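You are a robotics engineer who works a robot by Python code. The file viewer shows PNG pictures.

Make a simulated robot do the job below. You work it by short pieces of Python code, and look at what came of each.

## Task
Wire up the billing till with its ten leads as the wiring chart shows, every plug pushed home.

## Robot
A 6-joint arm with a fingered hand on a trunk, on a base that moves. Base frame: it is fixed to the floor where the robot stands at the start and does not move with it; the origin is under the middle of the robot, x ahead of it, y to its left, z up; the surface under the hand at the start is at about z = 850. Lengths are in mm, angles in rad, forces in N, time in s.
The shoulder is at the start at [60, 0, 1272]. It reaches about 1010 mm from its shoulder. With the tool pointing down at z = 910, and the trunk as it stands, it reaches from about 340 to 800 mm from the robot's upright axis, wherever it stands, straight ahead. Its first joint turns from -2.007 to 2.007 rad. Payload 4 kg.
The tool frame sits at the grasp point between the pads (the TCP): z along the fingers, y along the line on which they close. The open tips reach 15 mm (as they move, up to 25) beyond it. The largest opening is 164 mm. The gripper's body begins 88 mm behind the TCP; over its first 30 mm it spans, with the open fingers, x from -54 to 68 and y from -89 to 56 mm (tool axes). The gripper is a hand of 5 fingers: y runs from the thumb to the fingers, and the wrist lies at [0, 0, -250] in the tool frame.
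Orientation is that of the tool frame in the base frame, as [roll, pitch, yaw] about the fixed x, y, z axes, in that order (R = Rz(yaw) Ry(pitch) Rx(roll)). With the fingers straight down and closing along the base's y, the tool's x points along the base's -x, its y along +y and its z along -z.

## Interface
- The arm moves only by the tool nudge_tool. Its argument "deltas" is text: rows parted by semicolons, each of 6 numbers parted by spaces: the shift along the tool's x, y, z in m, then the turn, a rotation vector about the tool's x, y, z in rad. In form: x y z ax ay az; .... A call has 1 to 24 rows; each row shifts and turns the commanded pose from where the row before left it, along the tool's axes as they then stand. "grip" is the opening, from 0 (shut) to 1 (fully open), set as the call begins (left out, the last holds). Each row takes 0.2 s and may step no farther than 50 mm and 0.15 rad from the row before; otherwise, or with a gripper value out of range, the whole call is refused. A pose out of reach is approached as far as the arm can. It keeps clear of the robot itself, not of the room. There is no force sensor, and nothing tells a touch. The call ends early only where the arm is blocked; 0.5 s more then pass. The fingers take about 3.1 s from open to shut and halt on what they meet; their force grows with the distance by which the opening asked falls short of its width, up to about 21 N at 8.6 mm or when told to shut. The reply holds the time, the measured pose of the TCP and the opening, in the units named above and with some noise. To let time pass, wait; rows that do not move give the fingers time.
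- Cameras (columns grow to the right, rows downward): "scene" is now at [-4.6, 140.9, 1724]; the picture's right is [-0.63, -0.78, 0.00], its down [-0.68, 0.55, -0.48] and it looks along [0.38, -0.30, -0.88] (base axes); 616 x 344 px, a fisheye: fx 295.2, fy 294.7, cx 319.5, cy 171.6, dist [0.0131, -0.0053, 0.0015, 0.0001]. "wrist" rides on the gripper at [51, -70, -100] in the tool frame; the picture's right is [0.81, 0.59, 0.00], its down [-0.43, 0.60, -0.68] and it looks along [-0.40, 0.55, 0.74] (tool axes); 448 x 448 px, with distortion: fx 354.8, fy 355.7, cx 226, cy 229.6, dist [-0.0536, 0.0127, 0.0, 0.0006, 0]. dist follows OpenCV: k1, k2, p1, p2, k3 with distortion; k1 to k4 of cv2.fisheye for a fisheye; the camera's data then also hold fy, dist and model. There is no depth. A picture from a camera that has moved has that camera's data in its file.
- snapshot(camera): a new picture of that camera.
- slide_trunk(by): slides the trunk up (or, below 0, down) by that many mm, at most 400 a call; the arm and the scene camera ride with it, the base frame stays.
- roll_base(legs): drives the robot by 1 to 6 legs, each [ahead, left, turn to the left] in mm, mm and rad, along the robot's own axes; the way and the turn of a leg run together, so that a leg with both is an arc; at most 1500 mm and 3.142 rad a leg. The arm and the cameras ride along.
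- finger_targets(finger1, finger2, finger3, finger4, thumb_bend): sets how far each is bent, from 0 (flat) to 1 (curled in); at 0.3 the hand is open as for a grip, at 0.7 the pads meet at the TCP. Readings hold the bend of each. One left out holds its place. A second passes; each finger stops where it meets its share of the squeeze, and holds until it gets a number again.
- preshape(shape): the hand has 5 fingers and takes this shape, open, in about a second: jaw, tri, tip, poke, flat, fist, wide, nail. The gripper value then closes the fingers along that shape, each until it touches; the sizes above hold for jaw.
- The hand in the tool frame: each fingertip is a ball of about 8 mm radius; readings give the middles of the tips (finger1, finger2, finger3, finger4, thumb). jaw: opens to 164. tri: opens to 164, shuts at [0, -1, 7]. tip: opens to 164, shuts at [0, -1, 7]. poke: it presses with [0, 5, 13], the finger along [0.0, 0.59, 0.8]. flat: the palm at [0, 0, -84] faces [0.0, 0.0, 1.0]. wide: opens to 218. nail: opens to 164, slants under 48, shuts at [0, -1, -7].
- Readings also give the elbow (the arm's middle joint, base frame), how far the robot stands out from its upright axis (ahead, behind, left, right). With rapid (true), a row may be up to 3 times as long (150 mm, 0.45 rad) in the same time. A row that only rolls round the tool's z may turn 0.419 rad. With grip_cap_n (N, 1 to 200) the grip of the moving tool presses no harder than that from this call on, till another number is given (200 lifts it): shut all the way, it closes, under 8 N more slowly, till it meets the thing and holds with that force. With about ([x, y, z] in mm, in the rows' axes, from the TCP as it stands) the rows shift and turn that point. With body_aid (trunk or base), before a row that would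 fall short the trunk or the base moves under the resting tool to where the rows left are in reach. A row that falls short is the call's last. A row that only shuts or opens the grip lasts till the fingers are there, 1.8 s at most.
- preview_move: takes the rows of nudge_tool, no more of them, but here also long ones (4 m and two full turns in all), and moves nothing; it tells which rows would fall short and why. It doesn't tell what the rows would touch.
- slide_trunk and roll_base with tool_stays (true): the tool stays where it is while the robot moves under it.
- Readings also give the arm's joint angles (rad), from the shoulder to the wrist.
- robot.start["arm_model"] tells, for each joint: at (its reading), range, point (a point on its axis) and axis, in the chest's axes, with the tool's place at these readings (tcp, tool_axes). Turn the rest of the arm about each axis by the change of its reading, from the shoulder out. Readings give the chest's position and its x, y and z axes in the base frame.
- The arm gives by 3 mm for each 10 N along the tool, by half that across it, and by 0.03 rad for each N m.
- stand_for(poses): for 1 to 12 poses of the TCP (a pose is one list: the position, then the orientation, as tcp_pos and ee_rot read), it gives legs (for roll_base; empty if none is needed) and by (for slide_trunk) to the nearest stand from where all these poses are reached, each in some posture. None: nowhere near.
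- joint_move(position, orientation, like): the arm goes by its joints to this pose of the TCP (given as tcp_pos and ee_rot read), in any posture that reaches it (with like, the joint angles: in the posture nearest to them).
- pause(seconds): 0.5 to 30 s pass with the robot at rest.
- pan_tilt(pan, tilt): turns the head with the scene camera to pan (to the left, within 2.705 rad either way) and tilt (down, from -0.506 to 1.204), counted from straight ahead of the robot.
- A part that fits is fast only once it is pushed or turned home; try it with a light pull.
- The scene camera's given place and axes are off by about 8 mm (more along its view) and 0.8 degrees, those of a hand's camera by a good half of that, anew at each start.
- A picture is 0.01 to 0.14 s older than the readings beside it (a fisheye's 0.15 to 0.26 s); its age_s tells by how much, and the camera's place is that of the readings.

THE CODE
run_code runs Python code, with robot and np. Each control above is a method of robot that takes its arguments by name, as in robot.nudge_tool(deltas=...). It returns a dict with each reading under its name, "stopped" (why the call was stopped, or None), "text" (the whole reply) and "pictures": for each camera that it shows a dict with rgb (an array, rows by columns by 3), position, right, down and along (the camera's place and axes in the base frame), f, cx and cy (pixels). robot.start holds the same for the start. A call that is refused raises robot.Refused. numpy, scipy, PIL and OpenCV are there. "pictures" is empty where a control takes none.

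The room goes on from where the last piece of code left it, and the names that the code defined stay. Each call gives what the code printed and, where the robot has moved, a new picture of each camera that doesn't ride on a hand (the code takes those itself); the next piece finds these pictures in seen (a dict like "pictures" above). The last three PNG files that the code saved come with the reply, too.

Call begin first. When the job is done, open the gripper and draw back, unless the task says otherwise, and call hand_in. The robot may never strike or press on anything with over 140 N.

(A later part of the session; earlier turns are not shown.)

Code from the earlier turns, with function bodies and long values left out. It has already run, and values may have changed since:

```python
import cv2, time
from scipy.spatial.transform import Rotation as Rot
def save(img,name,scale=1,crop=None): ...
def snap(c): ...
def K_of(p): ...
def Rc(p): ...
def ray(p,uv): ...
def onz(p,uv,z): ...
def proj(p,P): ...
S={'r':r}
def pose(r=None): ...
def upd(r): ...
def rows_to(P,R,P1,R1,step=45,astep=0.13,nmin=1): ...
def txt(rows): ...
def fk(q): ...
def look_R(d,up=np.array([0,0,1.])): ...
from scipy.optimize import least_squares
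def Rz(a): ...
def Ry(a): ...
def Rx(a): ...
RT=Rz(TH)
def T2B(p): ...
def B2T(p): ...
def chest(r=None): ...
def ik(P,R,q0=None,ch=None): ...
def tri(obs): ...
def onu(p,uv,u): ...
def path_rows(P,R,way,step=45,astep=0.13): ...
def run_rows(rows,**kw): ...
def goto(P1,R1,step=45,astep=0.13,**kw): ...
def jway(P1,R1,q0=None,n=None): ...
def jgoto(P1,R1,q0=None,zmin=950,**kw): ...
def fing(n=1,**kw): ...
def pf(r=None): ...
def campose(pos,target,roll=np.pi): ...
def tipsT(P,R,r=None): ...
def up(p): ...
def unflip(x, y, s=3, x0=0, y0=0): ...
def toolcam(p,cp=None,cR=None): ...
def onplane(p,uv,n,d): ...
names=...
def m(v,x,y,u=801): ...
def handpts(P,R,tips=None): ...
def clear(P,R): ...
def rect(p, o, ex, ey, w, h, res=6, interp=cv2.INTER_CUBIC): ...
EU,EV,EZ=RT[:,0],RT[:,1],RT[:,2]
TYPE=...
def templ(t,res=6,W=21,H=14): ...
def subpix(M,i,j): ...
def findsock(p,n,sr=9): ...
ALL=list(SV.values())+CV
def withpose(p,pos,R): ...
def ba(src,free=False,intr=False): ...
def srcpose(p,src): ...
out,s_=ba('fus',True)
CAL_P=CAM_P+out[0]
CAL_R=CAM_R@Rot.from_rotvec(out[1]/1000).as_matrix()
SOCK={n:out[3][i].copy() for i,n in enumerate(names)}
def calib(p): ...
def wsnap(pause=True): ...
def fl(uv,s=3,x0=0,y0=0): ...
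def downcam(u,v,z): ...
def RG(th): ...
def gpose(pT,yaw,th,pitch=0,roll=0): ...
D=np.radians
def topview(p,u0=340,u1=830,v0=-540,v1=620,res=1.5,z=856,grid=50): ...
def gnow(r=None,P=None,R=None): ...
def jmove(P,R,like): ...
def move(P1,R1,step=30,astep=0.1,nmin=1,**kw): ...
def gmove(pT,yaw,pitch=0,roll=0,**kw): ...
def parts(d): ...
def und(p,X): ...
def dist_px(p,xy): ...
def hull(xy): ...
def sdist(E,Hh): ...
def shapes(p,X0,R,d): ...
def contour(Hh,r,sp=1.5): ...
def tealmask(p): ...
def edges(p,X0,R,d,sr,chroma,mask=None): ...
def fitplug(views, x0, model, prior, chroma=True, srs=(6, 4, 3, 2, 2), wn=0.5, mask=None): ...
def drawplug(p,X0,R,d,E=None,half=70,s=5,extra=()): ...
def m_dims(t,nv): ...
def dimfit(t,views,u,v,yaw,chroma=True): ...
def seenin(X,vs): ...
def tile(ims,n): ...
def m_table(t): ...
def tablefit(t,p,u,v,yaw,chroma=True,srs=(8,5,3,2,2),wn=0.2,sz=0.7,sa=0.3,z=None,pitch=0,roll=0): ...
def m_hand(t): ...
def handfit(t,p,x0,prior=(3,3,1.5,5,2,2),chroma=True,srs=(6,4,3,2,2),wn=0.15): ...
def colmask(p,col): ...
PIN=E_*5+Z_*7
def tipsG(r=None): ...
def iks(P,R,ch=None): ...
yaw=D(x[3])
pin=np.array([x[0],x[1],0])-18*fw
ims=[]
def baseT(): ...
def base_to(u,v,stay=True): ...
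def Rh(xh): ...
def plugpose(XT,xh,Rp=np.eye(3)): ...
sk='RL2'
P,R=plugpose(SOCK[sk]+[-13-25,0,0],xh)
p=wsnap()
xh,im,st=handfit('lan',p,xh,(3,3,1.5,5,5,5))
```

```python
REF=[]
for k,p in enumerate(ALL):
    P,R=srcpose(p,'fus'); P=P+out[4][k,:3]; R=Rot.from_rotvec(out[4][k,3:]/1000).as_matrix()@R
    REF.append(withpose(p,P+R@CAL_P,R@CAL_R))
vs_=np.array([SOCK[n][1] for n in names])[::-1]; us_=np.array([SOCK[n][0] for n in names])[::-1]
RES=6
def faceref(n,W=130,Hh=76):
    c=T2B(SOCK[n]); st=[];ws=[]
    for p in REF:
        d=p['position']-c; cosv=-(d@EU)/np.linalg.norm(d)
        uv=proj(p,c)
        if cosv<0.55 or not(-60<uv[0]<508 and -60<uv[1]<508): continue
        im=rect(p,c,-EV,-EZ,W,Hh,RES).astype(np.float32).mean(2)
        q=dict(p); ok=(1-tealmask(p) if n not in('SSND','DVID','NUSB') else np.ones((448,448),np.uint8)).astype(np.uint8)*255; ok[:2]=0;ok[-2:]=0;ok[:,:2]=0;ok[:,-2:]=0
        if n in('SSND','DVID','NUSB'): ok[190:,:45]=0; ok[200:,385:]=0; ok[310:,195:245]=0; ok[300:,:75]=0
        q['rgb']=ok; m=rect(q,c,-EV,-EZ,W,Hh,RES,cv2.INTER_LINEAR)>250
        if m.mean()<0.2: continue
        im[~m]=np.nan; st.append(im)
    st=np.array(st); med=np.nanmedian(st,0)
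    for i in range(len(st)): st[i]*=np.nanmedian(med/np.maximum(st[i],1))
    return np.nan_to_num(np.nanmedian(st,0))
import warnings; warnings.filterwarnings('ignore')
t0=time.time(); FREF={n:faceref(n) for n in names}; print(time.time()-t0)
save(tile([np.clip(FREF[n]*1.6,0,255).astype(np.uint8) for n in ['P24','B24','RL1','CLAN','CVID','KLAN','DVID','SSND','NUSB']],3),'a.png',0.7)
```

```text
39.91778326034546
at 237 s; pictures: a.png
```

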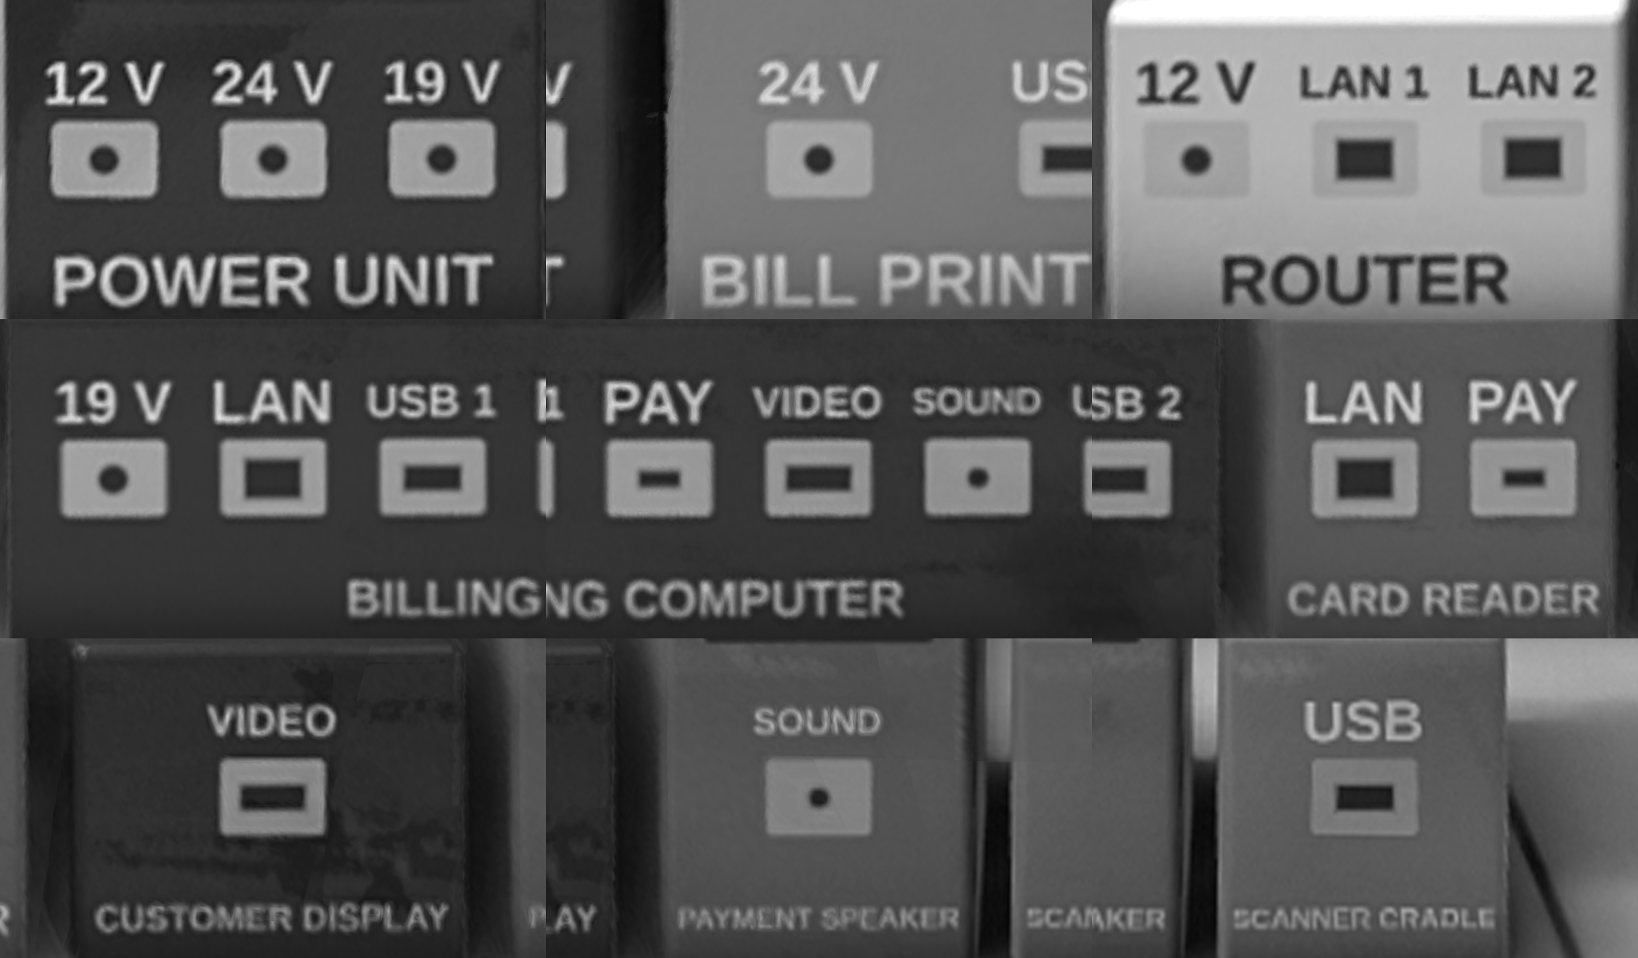

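```python
DEV={'P':(447,578),'B':(303,437),'R':(168,293),'C':(-121,157),'K':(-214,-133),'D':(-319,-227),'S':(-405,-331),'N':(-483,-414)}
def hp(im): return cv2.GaussianBlur(im,(0,0),1.5)-cv2.GaussianBlur(im,(0,0),14)
def locate(p,n,verbose=False,minsc=0.72):
    ref=hp(FREF[n]); Hh,W=ref.shape; c=T2B(SOCK[n]); q=dict(p); lo,hi=DEV[n[0]]
    cen=[]
    for m_ in names:
        dv=SOCK[n][1]-SOCK[m_][1]
        if m_[0]==n[0] and abs(dv)<50: cen+= [(dv,0,22,15),(dv-7,-18,16,14),(dv+7,-18,16,14)]
    for dv in range(-50,51,14):
        if lo+10<SOCK[n][1]-dv<hi-10: cen.append((dv,29,18,13))
    dt=np.zeros(3); info=None
    for sr in (7,3):
        q=withpose(p,p['position']+T2B(dt),Rc(p))
        im=hp(rect(q,c,-EV,-EZ,W/RES+16,Hh/RES+16,RES).astype(np.float32).mean(2))
        qq=dict(q); qq['rgb']=np.full((448,448),255,np.uint8); vis=rect(qq,c,-EV,-EZ,W/RES+16,Hh/RES+16,RES,cv2.INTER_LINEAR)>250
        Xs=[];UV=[];info=[]
        for cx_,cy_,w,h in cen:
            x0=int(round(W/2+(cx_-w/2)*RES));y0=int(round(Hh/2+(cy_-h/2)*RES)); t=ref[y0:y0+h*RES,x0:x0+w*RES]
            if x0<0 or t.shape!=(h*RES,w*RES) or t.std()<3: continue
            a,b=x0+8*RES-sr*RES,y0+8*RES-sr*RES
            win=im[b:b+(h+2*sr)*RES,a:a+(w+2*sr)*RES]
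            M=cv2.matchTemplate(win,t,cv2.TM_CCOEFF_NORMED); i,j=np.unravel_index(M.argmax(),M.shape); sc=M[i,j]
            if sc<minsc or i in(0,M.shape[0]-1) or j in(0,M.shape[1]-1) or not vis[b+i:b+i+h*RES,a+j:a+j+w*RES].all(): continue
            i,j=subpix(M,i,j); dx,dy=j/RES-sr,i/RES-sr
            X=c-EV*cx_-EZ*cy_; Xs.append(X); UV.append(proj(q,X-EV*dx-EZ*dy)); info.append((round(cx_),cy_,round(float(sc),2),round(dx,1),round(dy,1)))
        if len(Xs)<1: return p,None
        Xs=np.array(Xs);UV=np.array(UV)
        def f(x):
            q=withpose(p,p['position']+T2B(x[:3]),Rot.from_rotvec(x[3:]/1000).as_matrix()@Rc(p))
            res=(proj(q,Xs).reshape(-1,2)-UV).ravel()/0.2
            return np.r_[np.sign(res)*1.5*np.sqrt(np.log1p((res/1.5)**2)) if sr==3 else res/3,x[:3]/1.5,x[3:]/2]
        s=least_squares(f,np.r_[dt,0,0,0]); dt=s.x[:3]
        if verbose: print(info,s.x,s.fun[:-6].round(1))
    dR=Rot.from_rotvec(s.x[3:]/1000).as_matrix()
    q=withpose(p,p['position']+T2B(dt),dR@Rc(p)); q['R']=dR@p['R']; q['P']=q['position']-q['R']@CAL_P
    return q,(dt.round(2),s.x[3:].round(1),len(Xs),round(float(np.sqrt(np.mean(s.fun[:-6]**2))*0.2),2))
def nose_err(q,n,xh):
    t=TYPE[n]; X0,Rp,d=m_hand(t)(xh,q); tip=B2T(X0+Rp[:,0]*d['N'])
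    return tip-SOCK[n], np.degrees(Rot.from_matrix(RT.T@Rp).as_euler('ZYX'))
q,inf=locate(p,sk,True); print(inf); print(nose_err(p,sk,xh),nose_err(q,sk,xh))
```

```text
[(-40, 0, 0.99, np.float64(4.5), np.float64(2.0)), (-47, -18, 0.96, np.float64(3.9), np.float64(2.1)), (-33, -18, 0.96, np.float64(3.9), np.float64(1.9)), (0, 0, 0.99, np.float64(4.3), np.float64(1.8)), (-7, -18, 0.94, np.float64(3.8), np.float64(1.8)), (7, -18, 0.93, np.float64(3.8), np.float64(1.6)), (-50, 29, 0.98, np.float64(4.4), np.float64(2.4)), (-36, 29, 0.97, np.float64(4.4), np.float64(2.3)), (-22, 29, 0.97, np.float64(4.4), np.float64(2.2)), (-8, 29, 0.97, np.float64(4.4), np.float64(2.1))] [ 1.356  1.798  0.564  0.474 -1.126  1.263] [ 0.7  0.  -0.1  0.3 -0.2  0.2  0.1 -0.2 -0.6  0.1 -0.6 -0.2  0.6  0.2
  0.4  0.1  0.2 -0.   0.2 -0.1]
[(-40, 0, 0.99, np.float64(1.5), np.float64(0.5)), (-47, -18, 0.96, np.float64(0.9), np.float64(0.7)), (-33, -18, 0.96, np.float64(0.8), np.float64(0.5)), (0, 0, 0.99, np.float64(1.1), np.float64(0.3)), (-7, -18, 0.94, np.float64(0.6), np.float64(0.4)), (7, -18, 0.93, np.float64(0.5), np.float64(0.2)), (-50, 29, 0.98, np.float64(1.4), np.float64(0.7)), (-36, 29, 0.97, np.float64(1.3), np.float64(0.6)), (-22, 29, 0.97, np.float64(1.2), np.float64(0.5)), (-8, 29, 0.97, np.float64(1.2), np.float64(0.4))] [ 0.863  2.258  1.102  1.711 -2.404  0.518] [ 1.4 -0.2 -0.4  0.6 -0.6  0.2  0.3 -0.5 -1.2  0.2 -1.3 -0.6  0.9  0.4
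  0.6  0.2  0.2  0.   0.3 -0.2]
Traceback (most recent call last):
  File "code48", line 41, in <module>
    q,inf=locate(p,sk,True); print(inf); print(nose_err(p,sk,xh),nose_err(q,sk,xh))
          ~~~~~~^^^^^^^^^^^
  File "code48", line 36, in locate
    q=withpose(p,p['position']+T2B(dt),dR@Rc(p)); q['R']=dR@p['R']; q['P']=q['position']-q['R']@CAL_P
                                                            ~^^^^^
KeyError: 'R'
at 237 s; pictures: none, as the robot has not moved
```

```python
p=wsnap(); xh,im,st=handfit('lan',p,xh,(3,3,1.5,5,5,5)); print(xh,st)
q,inf=locate(p,sk,True); print(inf); print(nose_err(p,sk,xh),nose_err(q,sk,xh))
```

```text
[15.304 -0.543 -4.787  4.423 -1.069  0.438] (135, 0.157)
[(-40, 0, 0.97, np.float64(-0.6), np.float64(0.3)), (-47, -18, 0.95, np.float64(-0.1), np.float64(-0.3)), (-33, -18, 0.96, np.float64(0.0), np.float64(-0.3)), (0, 0, 0.97, np.float64(0.3), np.float64(0.0)), (-7, -18, 0.96, np.float64(0.4), np.float64(-0.3)), (7, -18, 0.95, np.float64(0.6), np.float64(-0.3)), (-50, 29, 0.98, np.float64(0.2), np.float64(-0.7)), (-36, 29, 0.99, np.float64(0.3), np.float64(-0.8)), (-22, 29, 0.98, np.float64(0.4), np.float64(-0.8)), (-8, 29, 0.99, np.float64(0.5), np.float64(-0.8))] [ 0.54   0.823 -1.039 -0.794  1.488 -0.12 ] [ 0.  -1.4 -0.1 -0.3 -0.1 -0.2 -0.5 -0.3 -0.4  0.3 -0.8  0.5  0.7  0.1
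  0.7  0.3  0.6  0.4  0.5  0.6]
[(-40, 0, 0.97, np.float64(-0.6), np.float64(0.1)), (-47, -18, 0.96, np.float64(-0.1), np.float64(-0.3)), (-33, -18, 0.97, np.float64(-0.0), np.float64(-0.3)), (0, 0, 0.97, np.float64(-0.1), np.float64(-0.2)), (-7, -18, 0.96, np.float64(0.1), np.float64(-0.4)), (7, -18, 0.95, np.float64(0.1), np.float64(-0.3)), (-50, 29, 0.98, np.float64(0.2), np.float64(-1.2)), (-36, 29, 0.99, np.float64(0.2), np.float64(-1.2)), (-22, 29, 0.98, np.float64(0.2), np.float64(-1.2)), (-8, 29, 0.98, np.float64(0.2), np.float64(-1.3))] [ 0.922  1.213 -0.937 -1.861  4.616 -0.66 ] [-0.3 -2.2 -0.3 -0.6 -0.3 -0.5 -0.8 -1.4 -0.1  0.3 -0.8  0.8  1.1 -0.
  1.1  0.2  1.1  0.5  0.8  1.1]
(array([ 0.92,  1.21, -0.94]), array([-1.9,  4.6, -0.7]), 10, 0.18)
(array([-25.462,   0.2  ,   1.998]), array([ 0.233, -2.305, -0.983])) (array([-25.03 ,   1.01 ,   0.794]), array([ 0.202, -2.074, -1.151]))
at 237 s; pictures: scene
```

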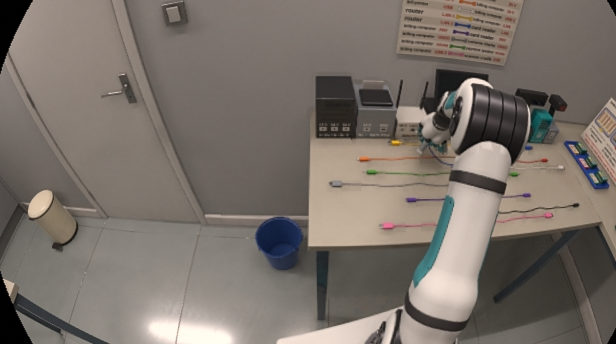

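```python
def locate(p,n,verbose=False,minsc=0.72,dl=0.4):
    ref=hp(FREF[n]); Hh,W=ref.shape; c=T2B(SOCK[n]); lo,hi=DEV[n[0]]
    cen=[]
    for m_ in names:
        dv=SOCK[n][1]-SOCK[m_][1]
        if m_[0]==n[0] and abs(dv)<50: cen+= [(dv,0,22,15),(dv-7,-18,16,14),(dv+7,-18,16,14)]
    for dv in range(-50,51,14):
        if lo+10<SOCK[n][1]-dv<hi-10: cen.append((dv,29,18,13))
    x=np.zeros(7); cam=lambda x:withpose(p,p['position']+T2B(x[:3]),Rot.from_rotvec(x[3:6]/1000).as_matrix()@Rc(p))
    for sr in (8,4):
        q=cam(x)
        im=hp(rect(q,c,-EV,-EZ,W/RES+16,Hh/RES+16,RES).astype(np.float32).mean(2))
        qq=dict(q); qq['rgb']=np.full((448,448),255,np.uint8); vis=rect(qq,c,-EV,-EZ,W/RES+16,Hh/RES+16,RES,cv2.INTER_LINEAR)>250
        Xs=[];UV=[];info=[];tx=[]
        for cx_,cy_,w,h in cen:
            x0=int(round(W/2+(cx_-w/2)*RES));y0=int(round(Hh/2+(cy_-h/2)*RES)); t=ref[y0:y0+h*RES,x0:x0+w*RES]
            if x0<0 or t.shape!=(h*RES,w*RES) or t.std()<3: continue
            a,b=x0+8*RES-sr*RES,y0+8*RES-sr*RES
            win=im[b:b+(h+2*sr)*RES,a:a+(w+2*sr)*RES]
            M=cv2.matchTemplate(win,t,cv2.TM_CCOEFF_NORMED); i,j=np.unravel_index(M.argmax(),M.shape); sc=M[i,j]
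            if sc<minsc or i in(0,M.shape[0]-1) or j in(0,M.shape[1]-1) or not vis[b+i:b+i+h*RES,a+j:a+j+w*RES].all(): continue
            i,j=subpix(M,i,j); dx,dy=j/RES-sr,i/RES-sr
            X=c-EV*cx_-EZ*cy_; Xs.append(X); tx.append(cy_!=0); UV.append(proj(q,X-EV*dx-EZ*dy)); info.append((round(cx_),cy_,round(float(sc),2),round(float(dx),1),round(float(dy),1)))
        if len(Xs)<1: return p,None
        Xs=np.array(Xs);UV=np.array(UV);tx=np.array(tx)[:,None]*(EU-0.75*EZ)
        def f(x):
            res=(proj(cam(x),Xs+tx*(dl+x[6])).reshape(-1,2)-UV).ravel()/0.2
            return np.r_[np.sign(res)*1.5*np.sqrt(np.log1p((res/1.5)**2)) if sr==4 else np.sign(res)*2*np.sqrt(np.log1p((res/6)**2)),x[:3]/1.5,x[3:6]/1.5,x[6]/0.15]
        s=least_squares(f,x); x=s.x
    if verbose: print(info,x,s.fun[:-7].round(1))
    q=cam(x); q['R']=Rot.from_rotvec(x[3:6]/1000).as_matrix()@p['R']; q['P']=q['position']-q['R']@CAL_P
    return q,(x[:3].round(1).tolist(),x[3:6].round(0).tolist(),round(float(dl+x[6]),2),len(Xs),round(float(np.sqrt(np.mean(s.fun[:-7]**2))*0.2),2))
q,inf=locate(p,sk,True); print(inf,nose_err(q,sk,xh))
def shift(dT,**kw):
    P,R=S['cmd']; return move(P+T2B(dT),R,**kw)
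def turn(eul,about):   # ZYX degrees in the table frame, about a base-frame point
    P,R=S['cmd']; M=RT@Rot.from_euler('ZYX',eul,degrees=True).as_matrix()@RT.T; return about+M@(P-about),M@R
shift([12,-0.6,-1.0],step=6)
def look(n,show=True):
    p=wsnap(); S['xh'],im,st=handfit(TYPE[n],p,S['xh'],(3,3,1.5,5,3,3),chroma=S.get('chroma',True)); q,inf=locate(p,n)
    e,a=nose_err(q,n,S['xh']); e0,_=nose_err(p,n,S['xh'])
    print('hand',S['xh'].round(1),st,'| loc',inf,'| nose',e.round(1),a.round(1),'kin',e0.round(1),'tips',tipsG().round(1).tolist())
    S['p'],S['q'],S['im']=p,q,im; return e,a
S['xh']=xh; e,a=look(sk)
shift([-3-e[0],-e[1],-e[2]],step=5); e,a=look(sk)
save(up(S['p']),'a.png',2.5)
```

```text
[(-40, 0, 0.97, -0.2, 0.1), (-47, -18, 0.96, 0.3, -0.2), (-33, -18, 0.97, 0.3, -0.3), (0, 0, 0.98, 0.2, -0.1), (-7, -18, 0.96, 0.4, -0.3), (7, -18, 0.95, 0.4, -0.3), (-50, 29, 0.98, 0.6, -1.2), (-36, 29, 0.99, 0.6, -1.2), (-22, 29, 0.98, 0.5, -1.2), (-8, 29, 0.98, 0.5, -1.2)] [ 1.113  1.096 -1.368 -1.028  3.296 -0.934 -0.039] [ 0.2 -0.8 -0.4 -0.9 -0.5 -0.7 -0.1  1.2 -0.7 -0.1 -1.4  0.3  1.4 -0.1
  1.3  0.1  1.3  0.3  0.9  1. ]
([1.1, 1.1, -1.4], [-1.0, 3.0, -1.0], 0.36, 10, 0.17) (array([-24.686,   1.032,   0.451]), array([ 0.183, -2.136, -1.086]))
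hand [15.2 -0.5 -4.8  4.8 -0.2  0.7] (127, 0.164) | loc ([1.4, 1.2, -0.2], [-1.0, 3.0, -1.0], 0.35, 10, 0.14) | nose [-12.1  -0.1  -0.6] [ 0.5 -1.2 -0.9] kin [-13.3  -1.1  -0.3] tips [[-1.3, -14.6, -3.3], [-3.6, 11.6, -2.6]]
hand [15.2 -0.5 -4.9  4.9  0.   0.7] (124, 0.163) | loc ([0.7, 1.0, -0.1], [-1.0, 2.0, -0.0], 0.41, 8, 0.16) | nose [-3.2 -0.1 -0.5] [ 0.6 -1.  -0.9] kin [-3.8 -0.9 -0.3] tips [[-1.3, -14.6, -3.3], [-3.6, 11.6, -2.6]]
at 240 s; pictures: scene, a.png
```

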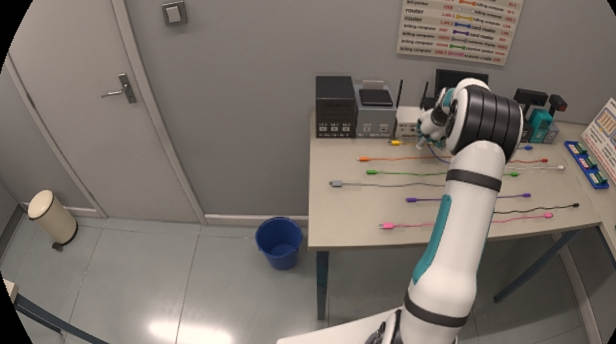

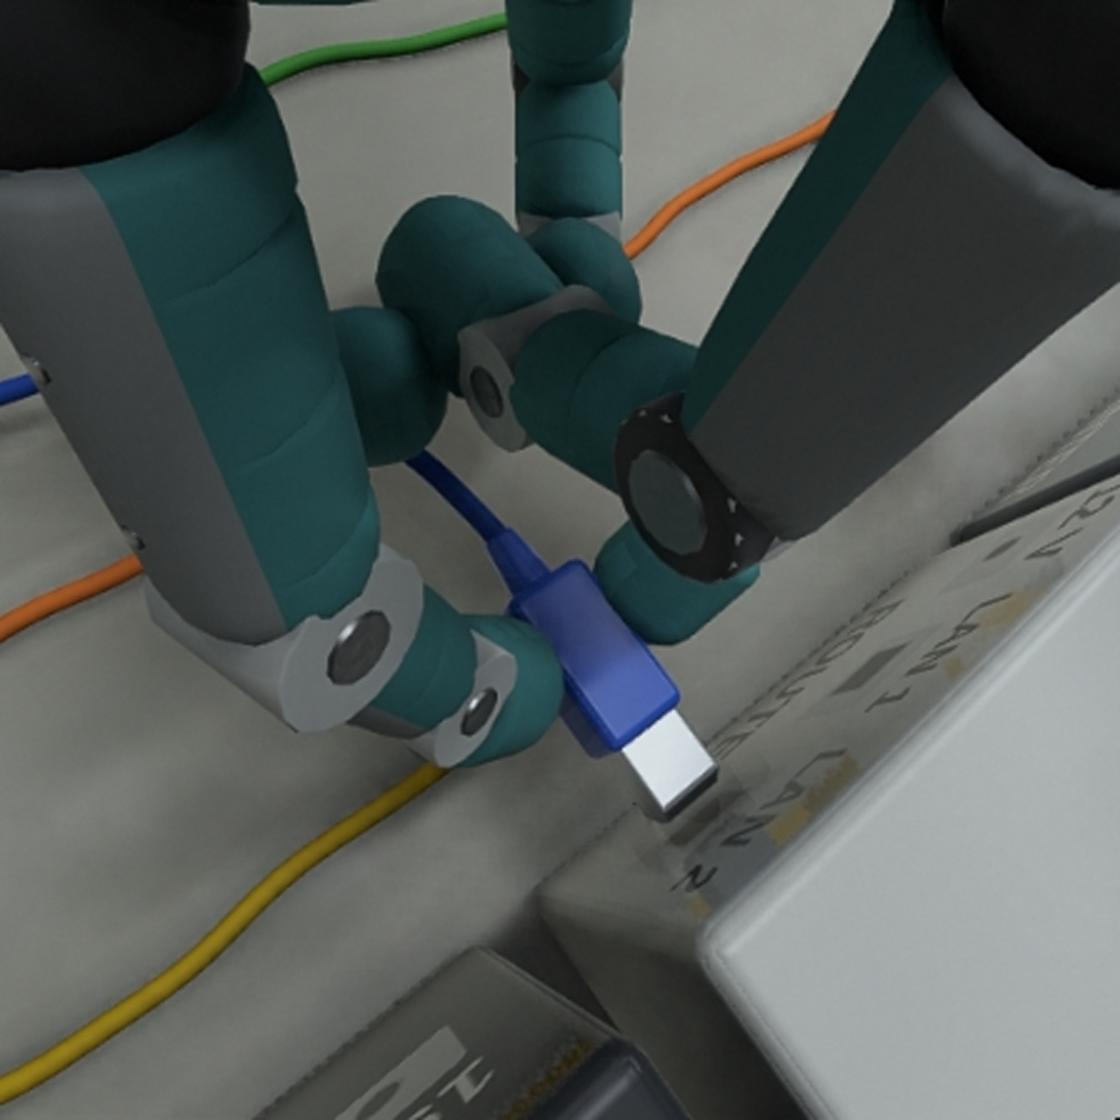

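```python
def look(n,wn=0.15,prior=(3,3,1.5,5,3,3)):
    p=wsnap(); S['xh'],im,st=handfit(TYPE[n],p,S['xh'],prior,chroma=S.get('chroma',True),wn=wn); q,inf=locate(p,n)
    e,a=nose_err(q,n,S['xh']); e0,_=nose_err(p,n,S['xh'])
    print('hand',S['xh'].round(1),st,'| loc',inf,'| nose',e.round(1),a.round(1),'kin',e0.round(1),'tips',tipsG().round(1).tolist())
    S['p'],S['q'],S['im']=p,q,im; return e,a
ims=[]
for d in ([3,0,0.4],[3,0,0],[3,0,0]):
    shift(d,step=2); e,a=look(sk,0.01); ims.append(S['im'])
save(np.hstack(ims),'b.png',0.8)
```

```text
hand [15.2 -0.5 -4.7  4.9  0.   0.8] (129, 0.139) | loc ([1.3, 0.9, -0.8], [-1.0, 1.0, -1.0], 0.4, 7, 0.15) | nose [ 0.  -0.5 -0.1] [ 0.7 -1.  -0.7] kin [-1.2 -1.3  0.8] tips [[-1.3, -14.6, -3.3], [-3.6, 11.6, -2.6]]
hand [14.5 -0.4 -4.8  5.4 -0.3  0.8] (130, 0.156) | loc ([0.7, 0.6, -0.0], [-1.0, 2.0, -0.0], 0.4, 7, 0.14) | nose [2.2 0.1 0.8] [ 1.1 -1.3 -0.8] kin [ 1.7 -0.4  1. ] tips [[-2.9, -13.7, -3.1], [-3.6, 11.6, -2.6]]
hand [13.3 -0.9 -5.1  4.2 -0.9  1.1] (129, 0.147) | loc ([1.2, 0.5, -1.1], [-1.0, 2.0, -0.0], 0.41, 6, 0.15) | nose [3.4 0.  0.6] [-0.  -1.9 -0.5] kin [ 2.3 -0.3  1.8] tips [[-3.3, -13.6, -4.2], [-3.8, 12.1, -3.7]]
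at 244 s; pictures: scene, b.png
```

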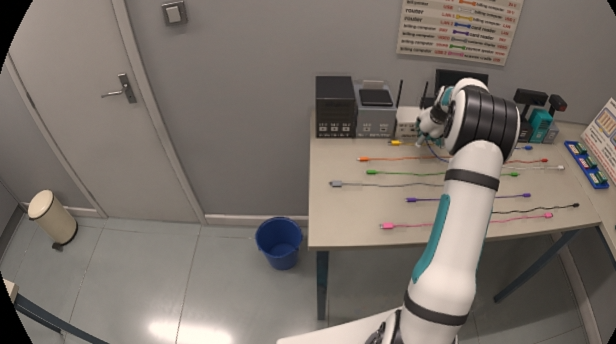

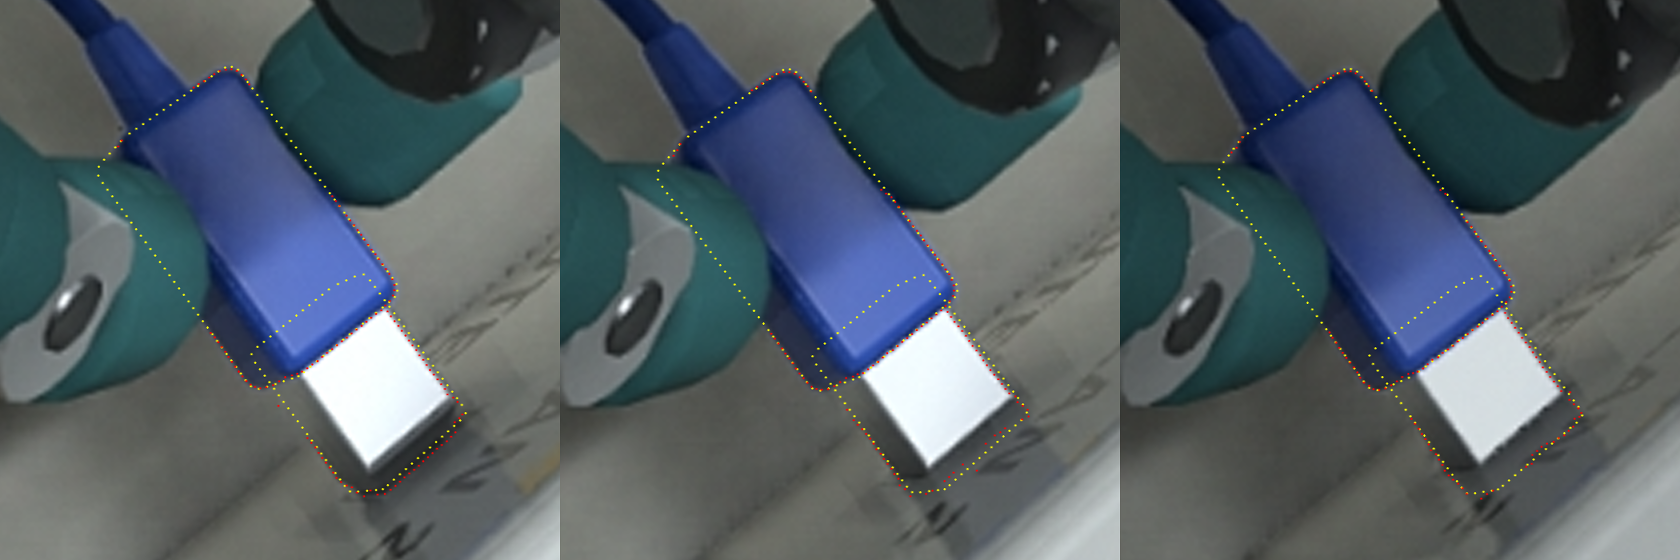

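```python
print(S['r']['fingertips'],S['r']['bend'])
ims=[]
for d in ([3,0,-0.3],[3,0,0],[3,0,0]):
    shift(d,step=2); e,a=look(sk,0.01); ims.append(S['im'])
print(S['r']['fingertips'],S['r']['bend'])
save(np.hstack(ims),'b.png',0.8)
```

```text
[[13.6, -0.1, 9.1], [15.9, 22.5, -31.8], [-16.2, 21.8, -32.2], [-12.1, 0.1, 8.5], [-0.1, 27.8, -40.1]] [0.66, 0.76, 0.75, 0.67, 1.0]
hand [11.8 -0.8 -5.   5.1 -2.3  1.2] (133, 0.144) | loc ([0.6, -0.1, -0.5], [-1.0, 2.0, -0.0], 0.44, 6, 0.15) | nose [4.5 0.2 0.4] [ 0.9 -3.2 -0.3] kin [4.  0.4 1.1] tips [[-4.2, -13.8, -3.7], [-5.8, 11.7, -3.4]]
hand [11.3 -0.8 -4.6  5.3 -3.4  0.9] (128, 0.149) | loc ([0.1, 0.4, -0.4], [-1.0, 1.0, -0.0], 0.44, 6, 0.17) | nose [6.8 0.2 0.5] [ 1.1 -4.4 -0.8] kin [ 6.8 -0.   1. ] tips [[-4.2, -13.8, -3.7], [-5.8, 11.7, -3.4]]
hand [ 9.6 -1.1 -4.6  4.8 -2.9  1.4] (132, 0.151) | loc ([-0.7, 0.6, -0.3], [0.0, 0.0, -0.0], 0.34, 3, 0.05) | nose [7.2 0.1 1. ] [ 0.6 -4.  -0.1] kin [ 7.9 -0.5  1.3] tips [[-6.1, -14.7, -3.8], [-7.2, 11.8, -3.6]]
[[14.7, 2.2, 7.5], [15.9, 22.5, -31.8], [-16.2, 21.8, -32.2], [-11.8, 3.0, 6.8], [-0.1, 27.8, -40.1]] [0.66, 0.76, 0.75, 0.68, 1.0]
at 248 s; pictures: scene, b.png
```

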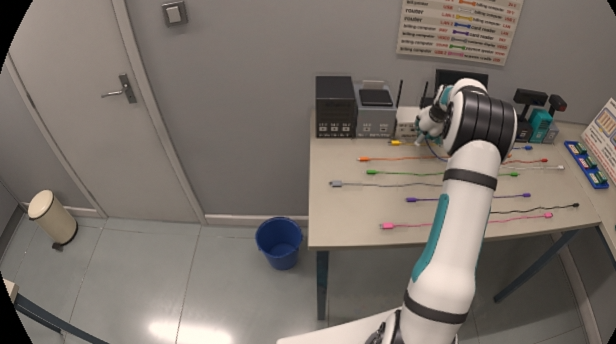

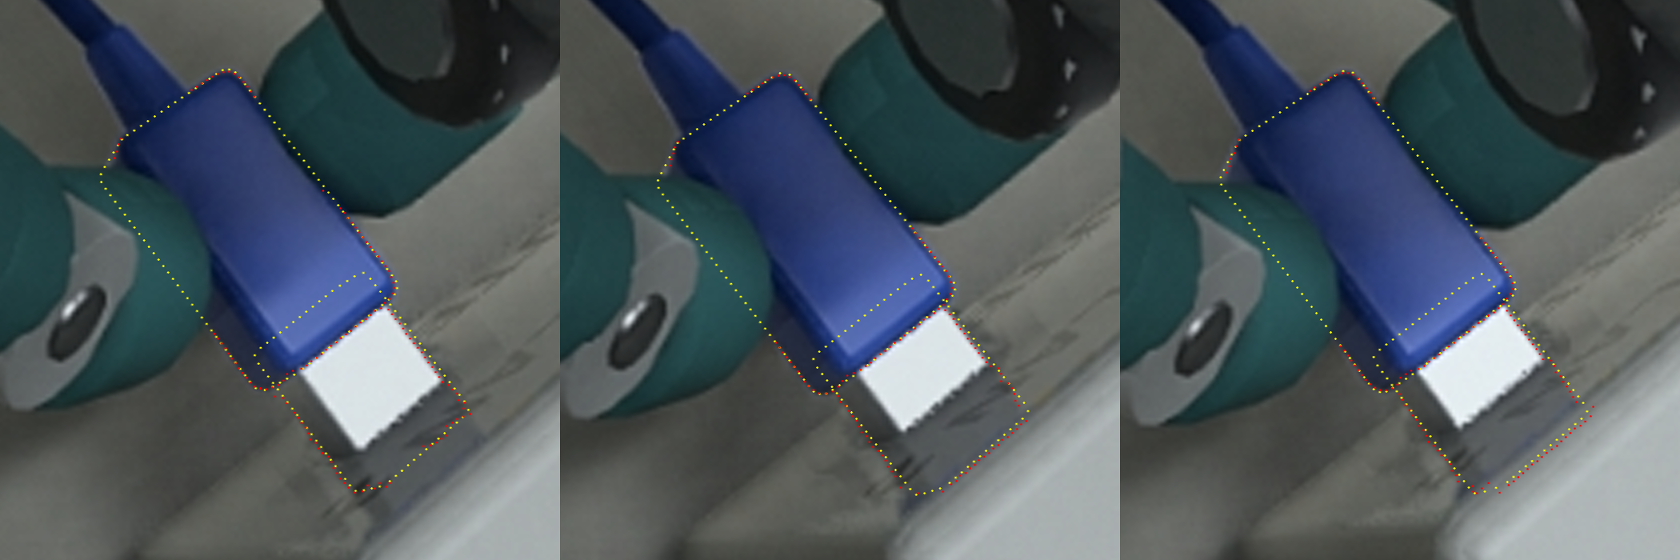

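```python
ims=[]
for d in ([2,0,0.7],[2,0,0],[2,0,0]):
    shift(d,step=2); e,a=look(sk,0.01); ims.append(S['im'])
print(S['r']['fingertips'],S['r']['bend'])
save(np.hstack(ims),'b.png',0.8); save(up(S['p']),'a.png',2)
```

```text
hand [ 8.3 -1.3 -5.   4.6 -2.   2.1] (119, 0.168) | loc ([1.0, 0.8, -0.8], [-0.0, -0.0, -0.0], 0.38, 2, 0.04) | nose [7.6 0.5 0.3] [ 0.4 -3.   0.6] kin [ 6.6 -0.3  1.1] tips [[-6.1, -14.7, -3.8], [-7.9, 10.9, -4.4]]
hand [ 6.3 -1.5 -4.5  5.  -0.5  3. ] (116, 0.149) | loc None | nose [ 7.8 -0.4  0.3] [ 0.7 -1.6  1.5] kin [ 7.8 -0.4  0.3] tips [[-5.2, -14.0, -3.4], [-7.2, 10.3, -4.1]]
hand [ 4.7 -1.6 -4.6  4.8 -0.6  3.7] (114, 0.154) | loc None | nose [7.4 0.3 1.4] [ 0.5 -1.6  2.2] kin [7.4 0.3 1.4] tips [[-5.6, -13.9, -4.6], [-7.2, 10.3, -4.1]]
[[13.9, 2.1, 8.4], [15.9, 22.5, -31.8], [-16.2, 21.8, -32.2], [-10.3, 3.3, 7.2], [-0.1, 27.8, -40.1]] [0.67, 0.76, 0.75, 0.69, 1.0]
at 251 s; pictures: scene, b.png, a.png
```

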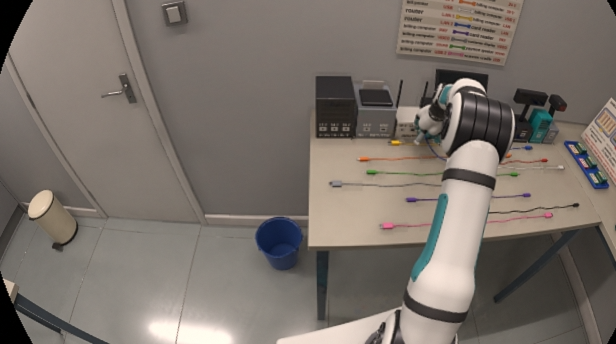

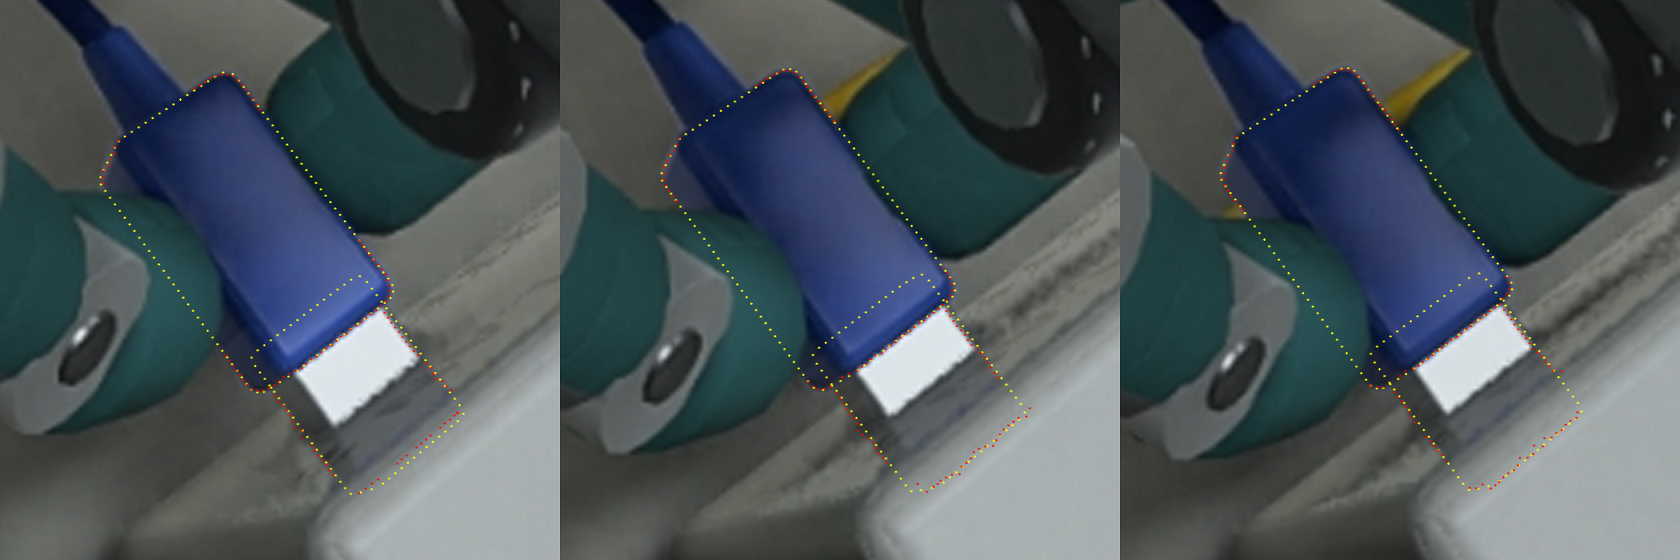

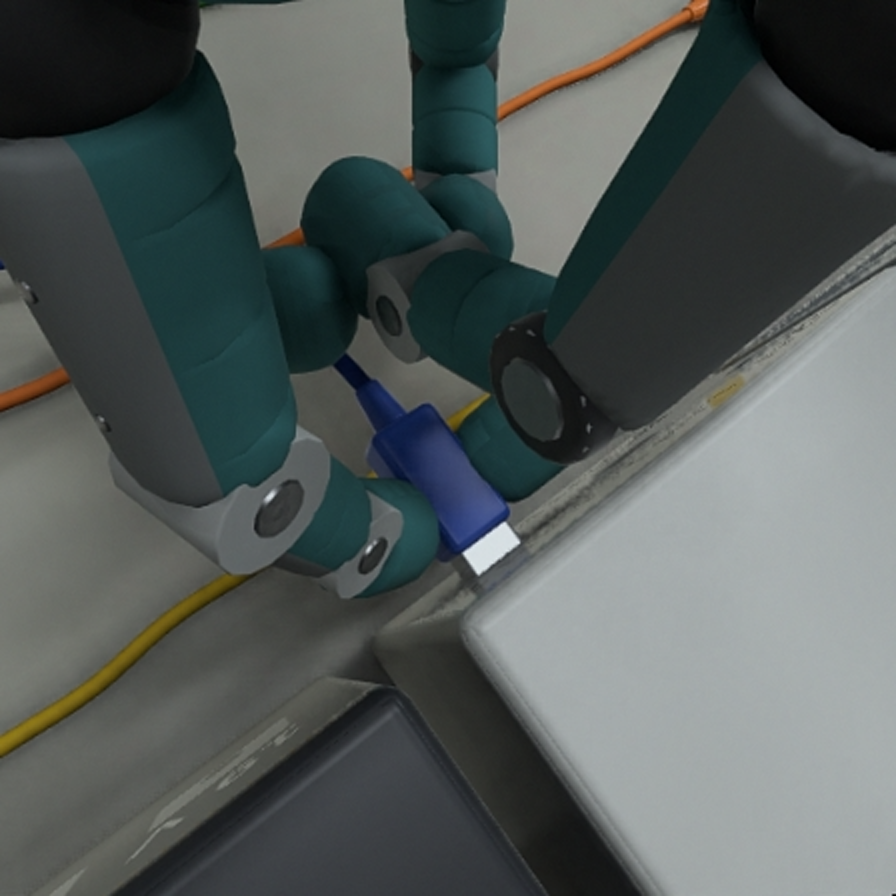

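```python
shift([-4,0,-1],step=2); e,a=look(sk,0.01)
pf(fing(2,finger1=0.62,finger4=0.62))
S['xh']=S['xh']+[0,0,0,0,0,0]; e,a=look(sk,0.01,(4,4,3,5,3,3)); im1=S['im']
# bring the grasp frame square to the device, 36 mm behind the body's front face
front=SOCK[sk]+[e[0]-13,0,0]
off=B2T(S['cmd'][0]-S['q']['P']); print(off)
P,R=gpose(front+[-36,0,1]+off,0,S['th']); move(P,R,step=5)
S['xh']=np.array([36,0,-1,0,0,0.]); e,a=look(sk,0.01)
save(np.hstack([im1,S['im']]),'b.png',0.8); save(up(S['p']),'a.png',2)
```

```text
hand [ 7.  -1.1 -3.9  5.3 -0.4  3.4] (123, 0.151) | loc None | nose [ 6.9 -1.2  0.7] [ 1.  -1.6  1.9] kin [ 6.9 -1.2  0.7] tips [[-3.6, -14.3, -3.8], [-6.3, 11.7, -3.2]]
[0.62, 0.76, 0.75, 0.62, 1.0] [[22.5, -7.4, 6.6], [15.9, 22.5, -31.8], [-16.2, 21.8, -32.2], [-22.8, -7.1, 7.4], [0.1, 28.1, -40.7]] 48.5
hand [ 6.7 -0.8 -3.1  5.3 -0.3  2. ] (188, 0.151) | loc None | nose [7.8 0.  0.9] [ 1.1 -1.5  0.5] kin [7.8 0.  0.9] tips [[1.9, -22.5, 1.5], [2.0, 22.8, 0.6]]
[-0.228  0.187  0.954]
hand [35.5 -0.2 -0.7  1.2 -1.   1. ] (185, 0.144) | loc ([1.0, 0.4, -1.3], [-1.0, 1.0, 0.0], 0.39, 7, 0.15) | nose [8.3 0.3 0.2] [ 1.2 -0.9  0.7] kin [7.4 0.1 1.7] tips [[1.9, -22.5, 1.5], [2.0, 22.8, 0.6]]
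at 257 s; pictures: scene, b.png, a.png
```

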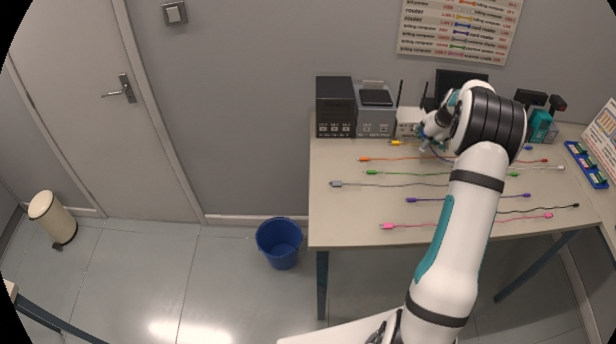

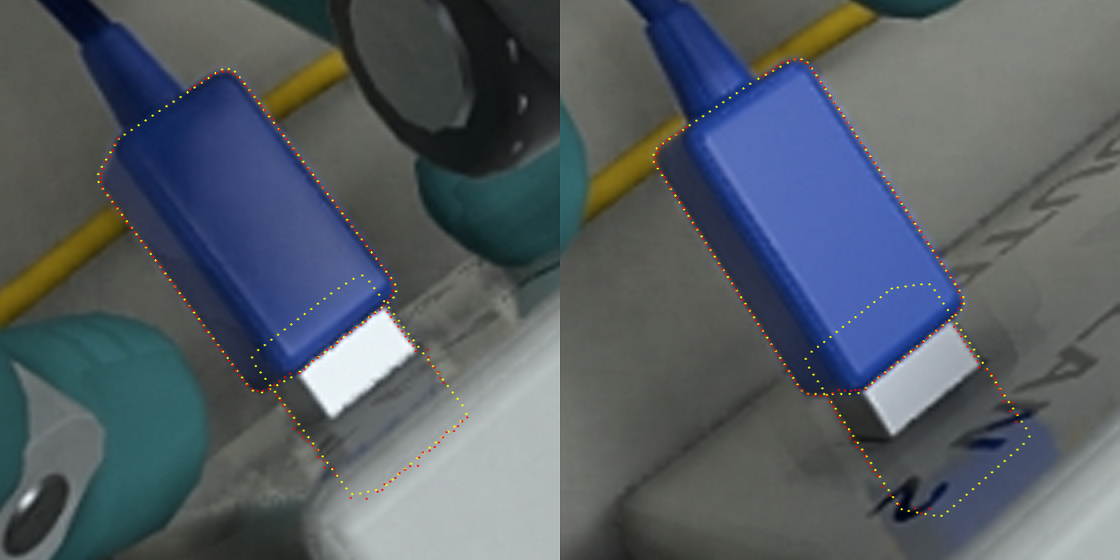

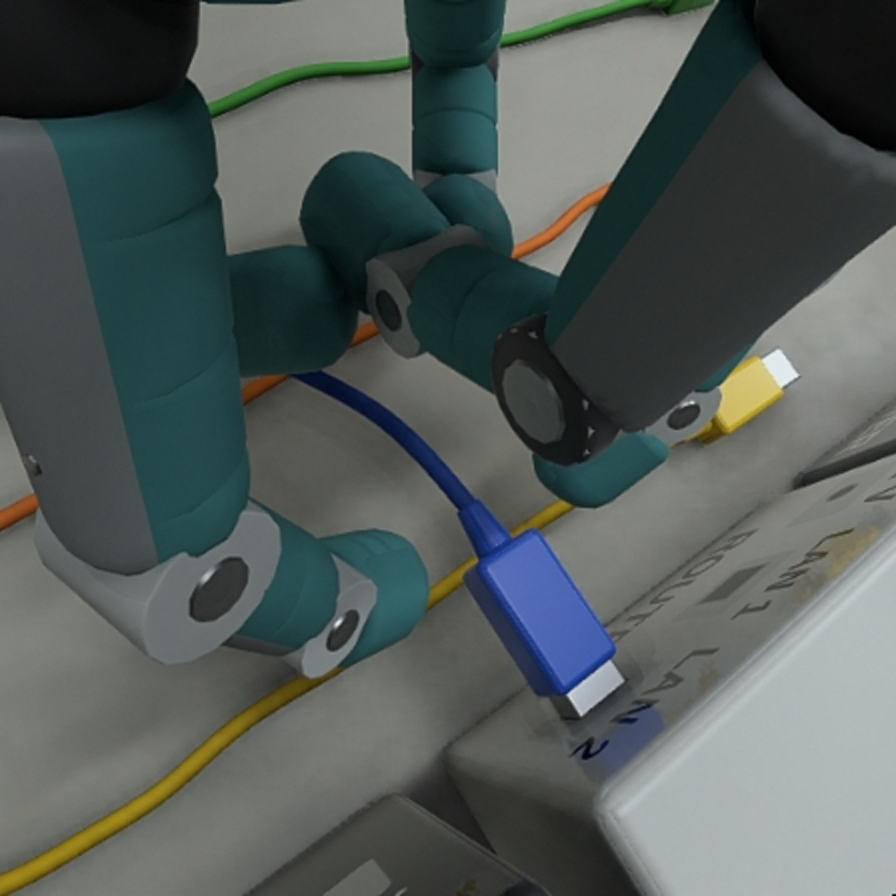

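```python
shift([0,0,2])
pf(fing(2,finger1=0.73,finger4=0.73))
S['xh']=np.array([35.5,0,-2.7,1,0,0.]); e,a=look(sk,0.01); ims=[S['im']]
for d in ([4,0,0],[4,0,0],[4,0,0]):
    shift(d,step=2); S['xh'][0]-=3; e,a=look(sk,0.01); ims.append(S['im'])
save(np.hstack(ims),'b.png',0.65); save(up(S['p']),'a.png',2)
```

```text
[0.71, 0.76, 0.75, 0.71, 1.0] [[6.8, -1.7, 4.7], [15.9, 22.5, -31.8], [-16.2, 21.8, -32.2], [-6.0, -1.2, 5.5], [0.1, 27.9, -41.2]] 39.6
hand [35.3 -0.2 -2.7  1.6 -1.8  1.1] (182, 0.149) | loc ([0.7, 1.7, -2.0], [-1.0, 2.0, 0.0], 0.39, 7, 0.18) | nose [8.2 0.2 0.5] [ 1.7 -1.8  0.9] kin [ 7.8 -1.3  2.7] tips [[-4.0, -6.8, 0.5], [-4.1, 6.0, -0.5]]
hand [33.6 -0.5 -2.8  1.1 -3.1  1.3] (183, 0.138) | loc ([0.4, -0.0, -0.9], [-1.0, 2.0, 0.0], 0.38, 7, 0.17) | nose [8.3 0.1 1. ] [ 1.1 -3.   1.1] kin [8.1 0.3 2. ] tips [[-5.3, -5.3, -0.9], [-5.3, 6.0, 0.9]]
hand [30.6 -1.1 -3.6  0.7 -4.1  1. ] (177, 0.166) | loc ([0.2, 0.5, -0.6], [-1.0, 2.0, -0.0], 0.38, 7, 0.13) | nose [8.4 0.  1.2] [ 0.7 -3.8  0.8] kin [ 8.3 -0.3  1.9] tips [[-8.5, -6.9, -1.2], [-6.8, 5.8, 0.5]]
hand [27.1 -1.9 -4.3  1.5 -4.3  2.2] (172, 0.12) | loc ([1.5, 1.1, -0.4], [-1.0, 2.0, -0.0], 0.38, 7, 0.14) | nose [ 8.2 -0.4  2.2] [ 1.5 -4.1  2. ] kin [ 6.9 -1.3  2.7] tips [[-7.3, -7.3, -2.2], [-6.5, 1.9, 1.3]]
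at 265 s; pictures: scene, b.png, a.png
```

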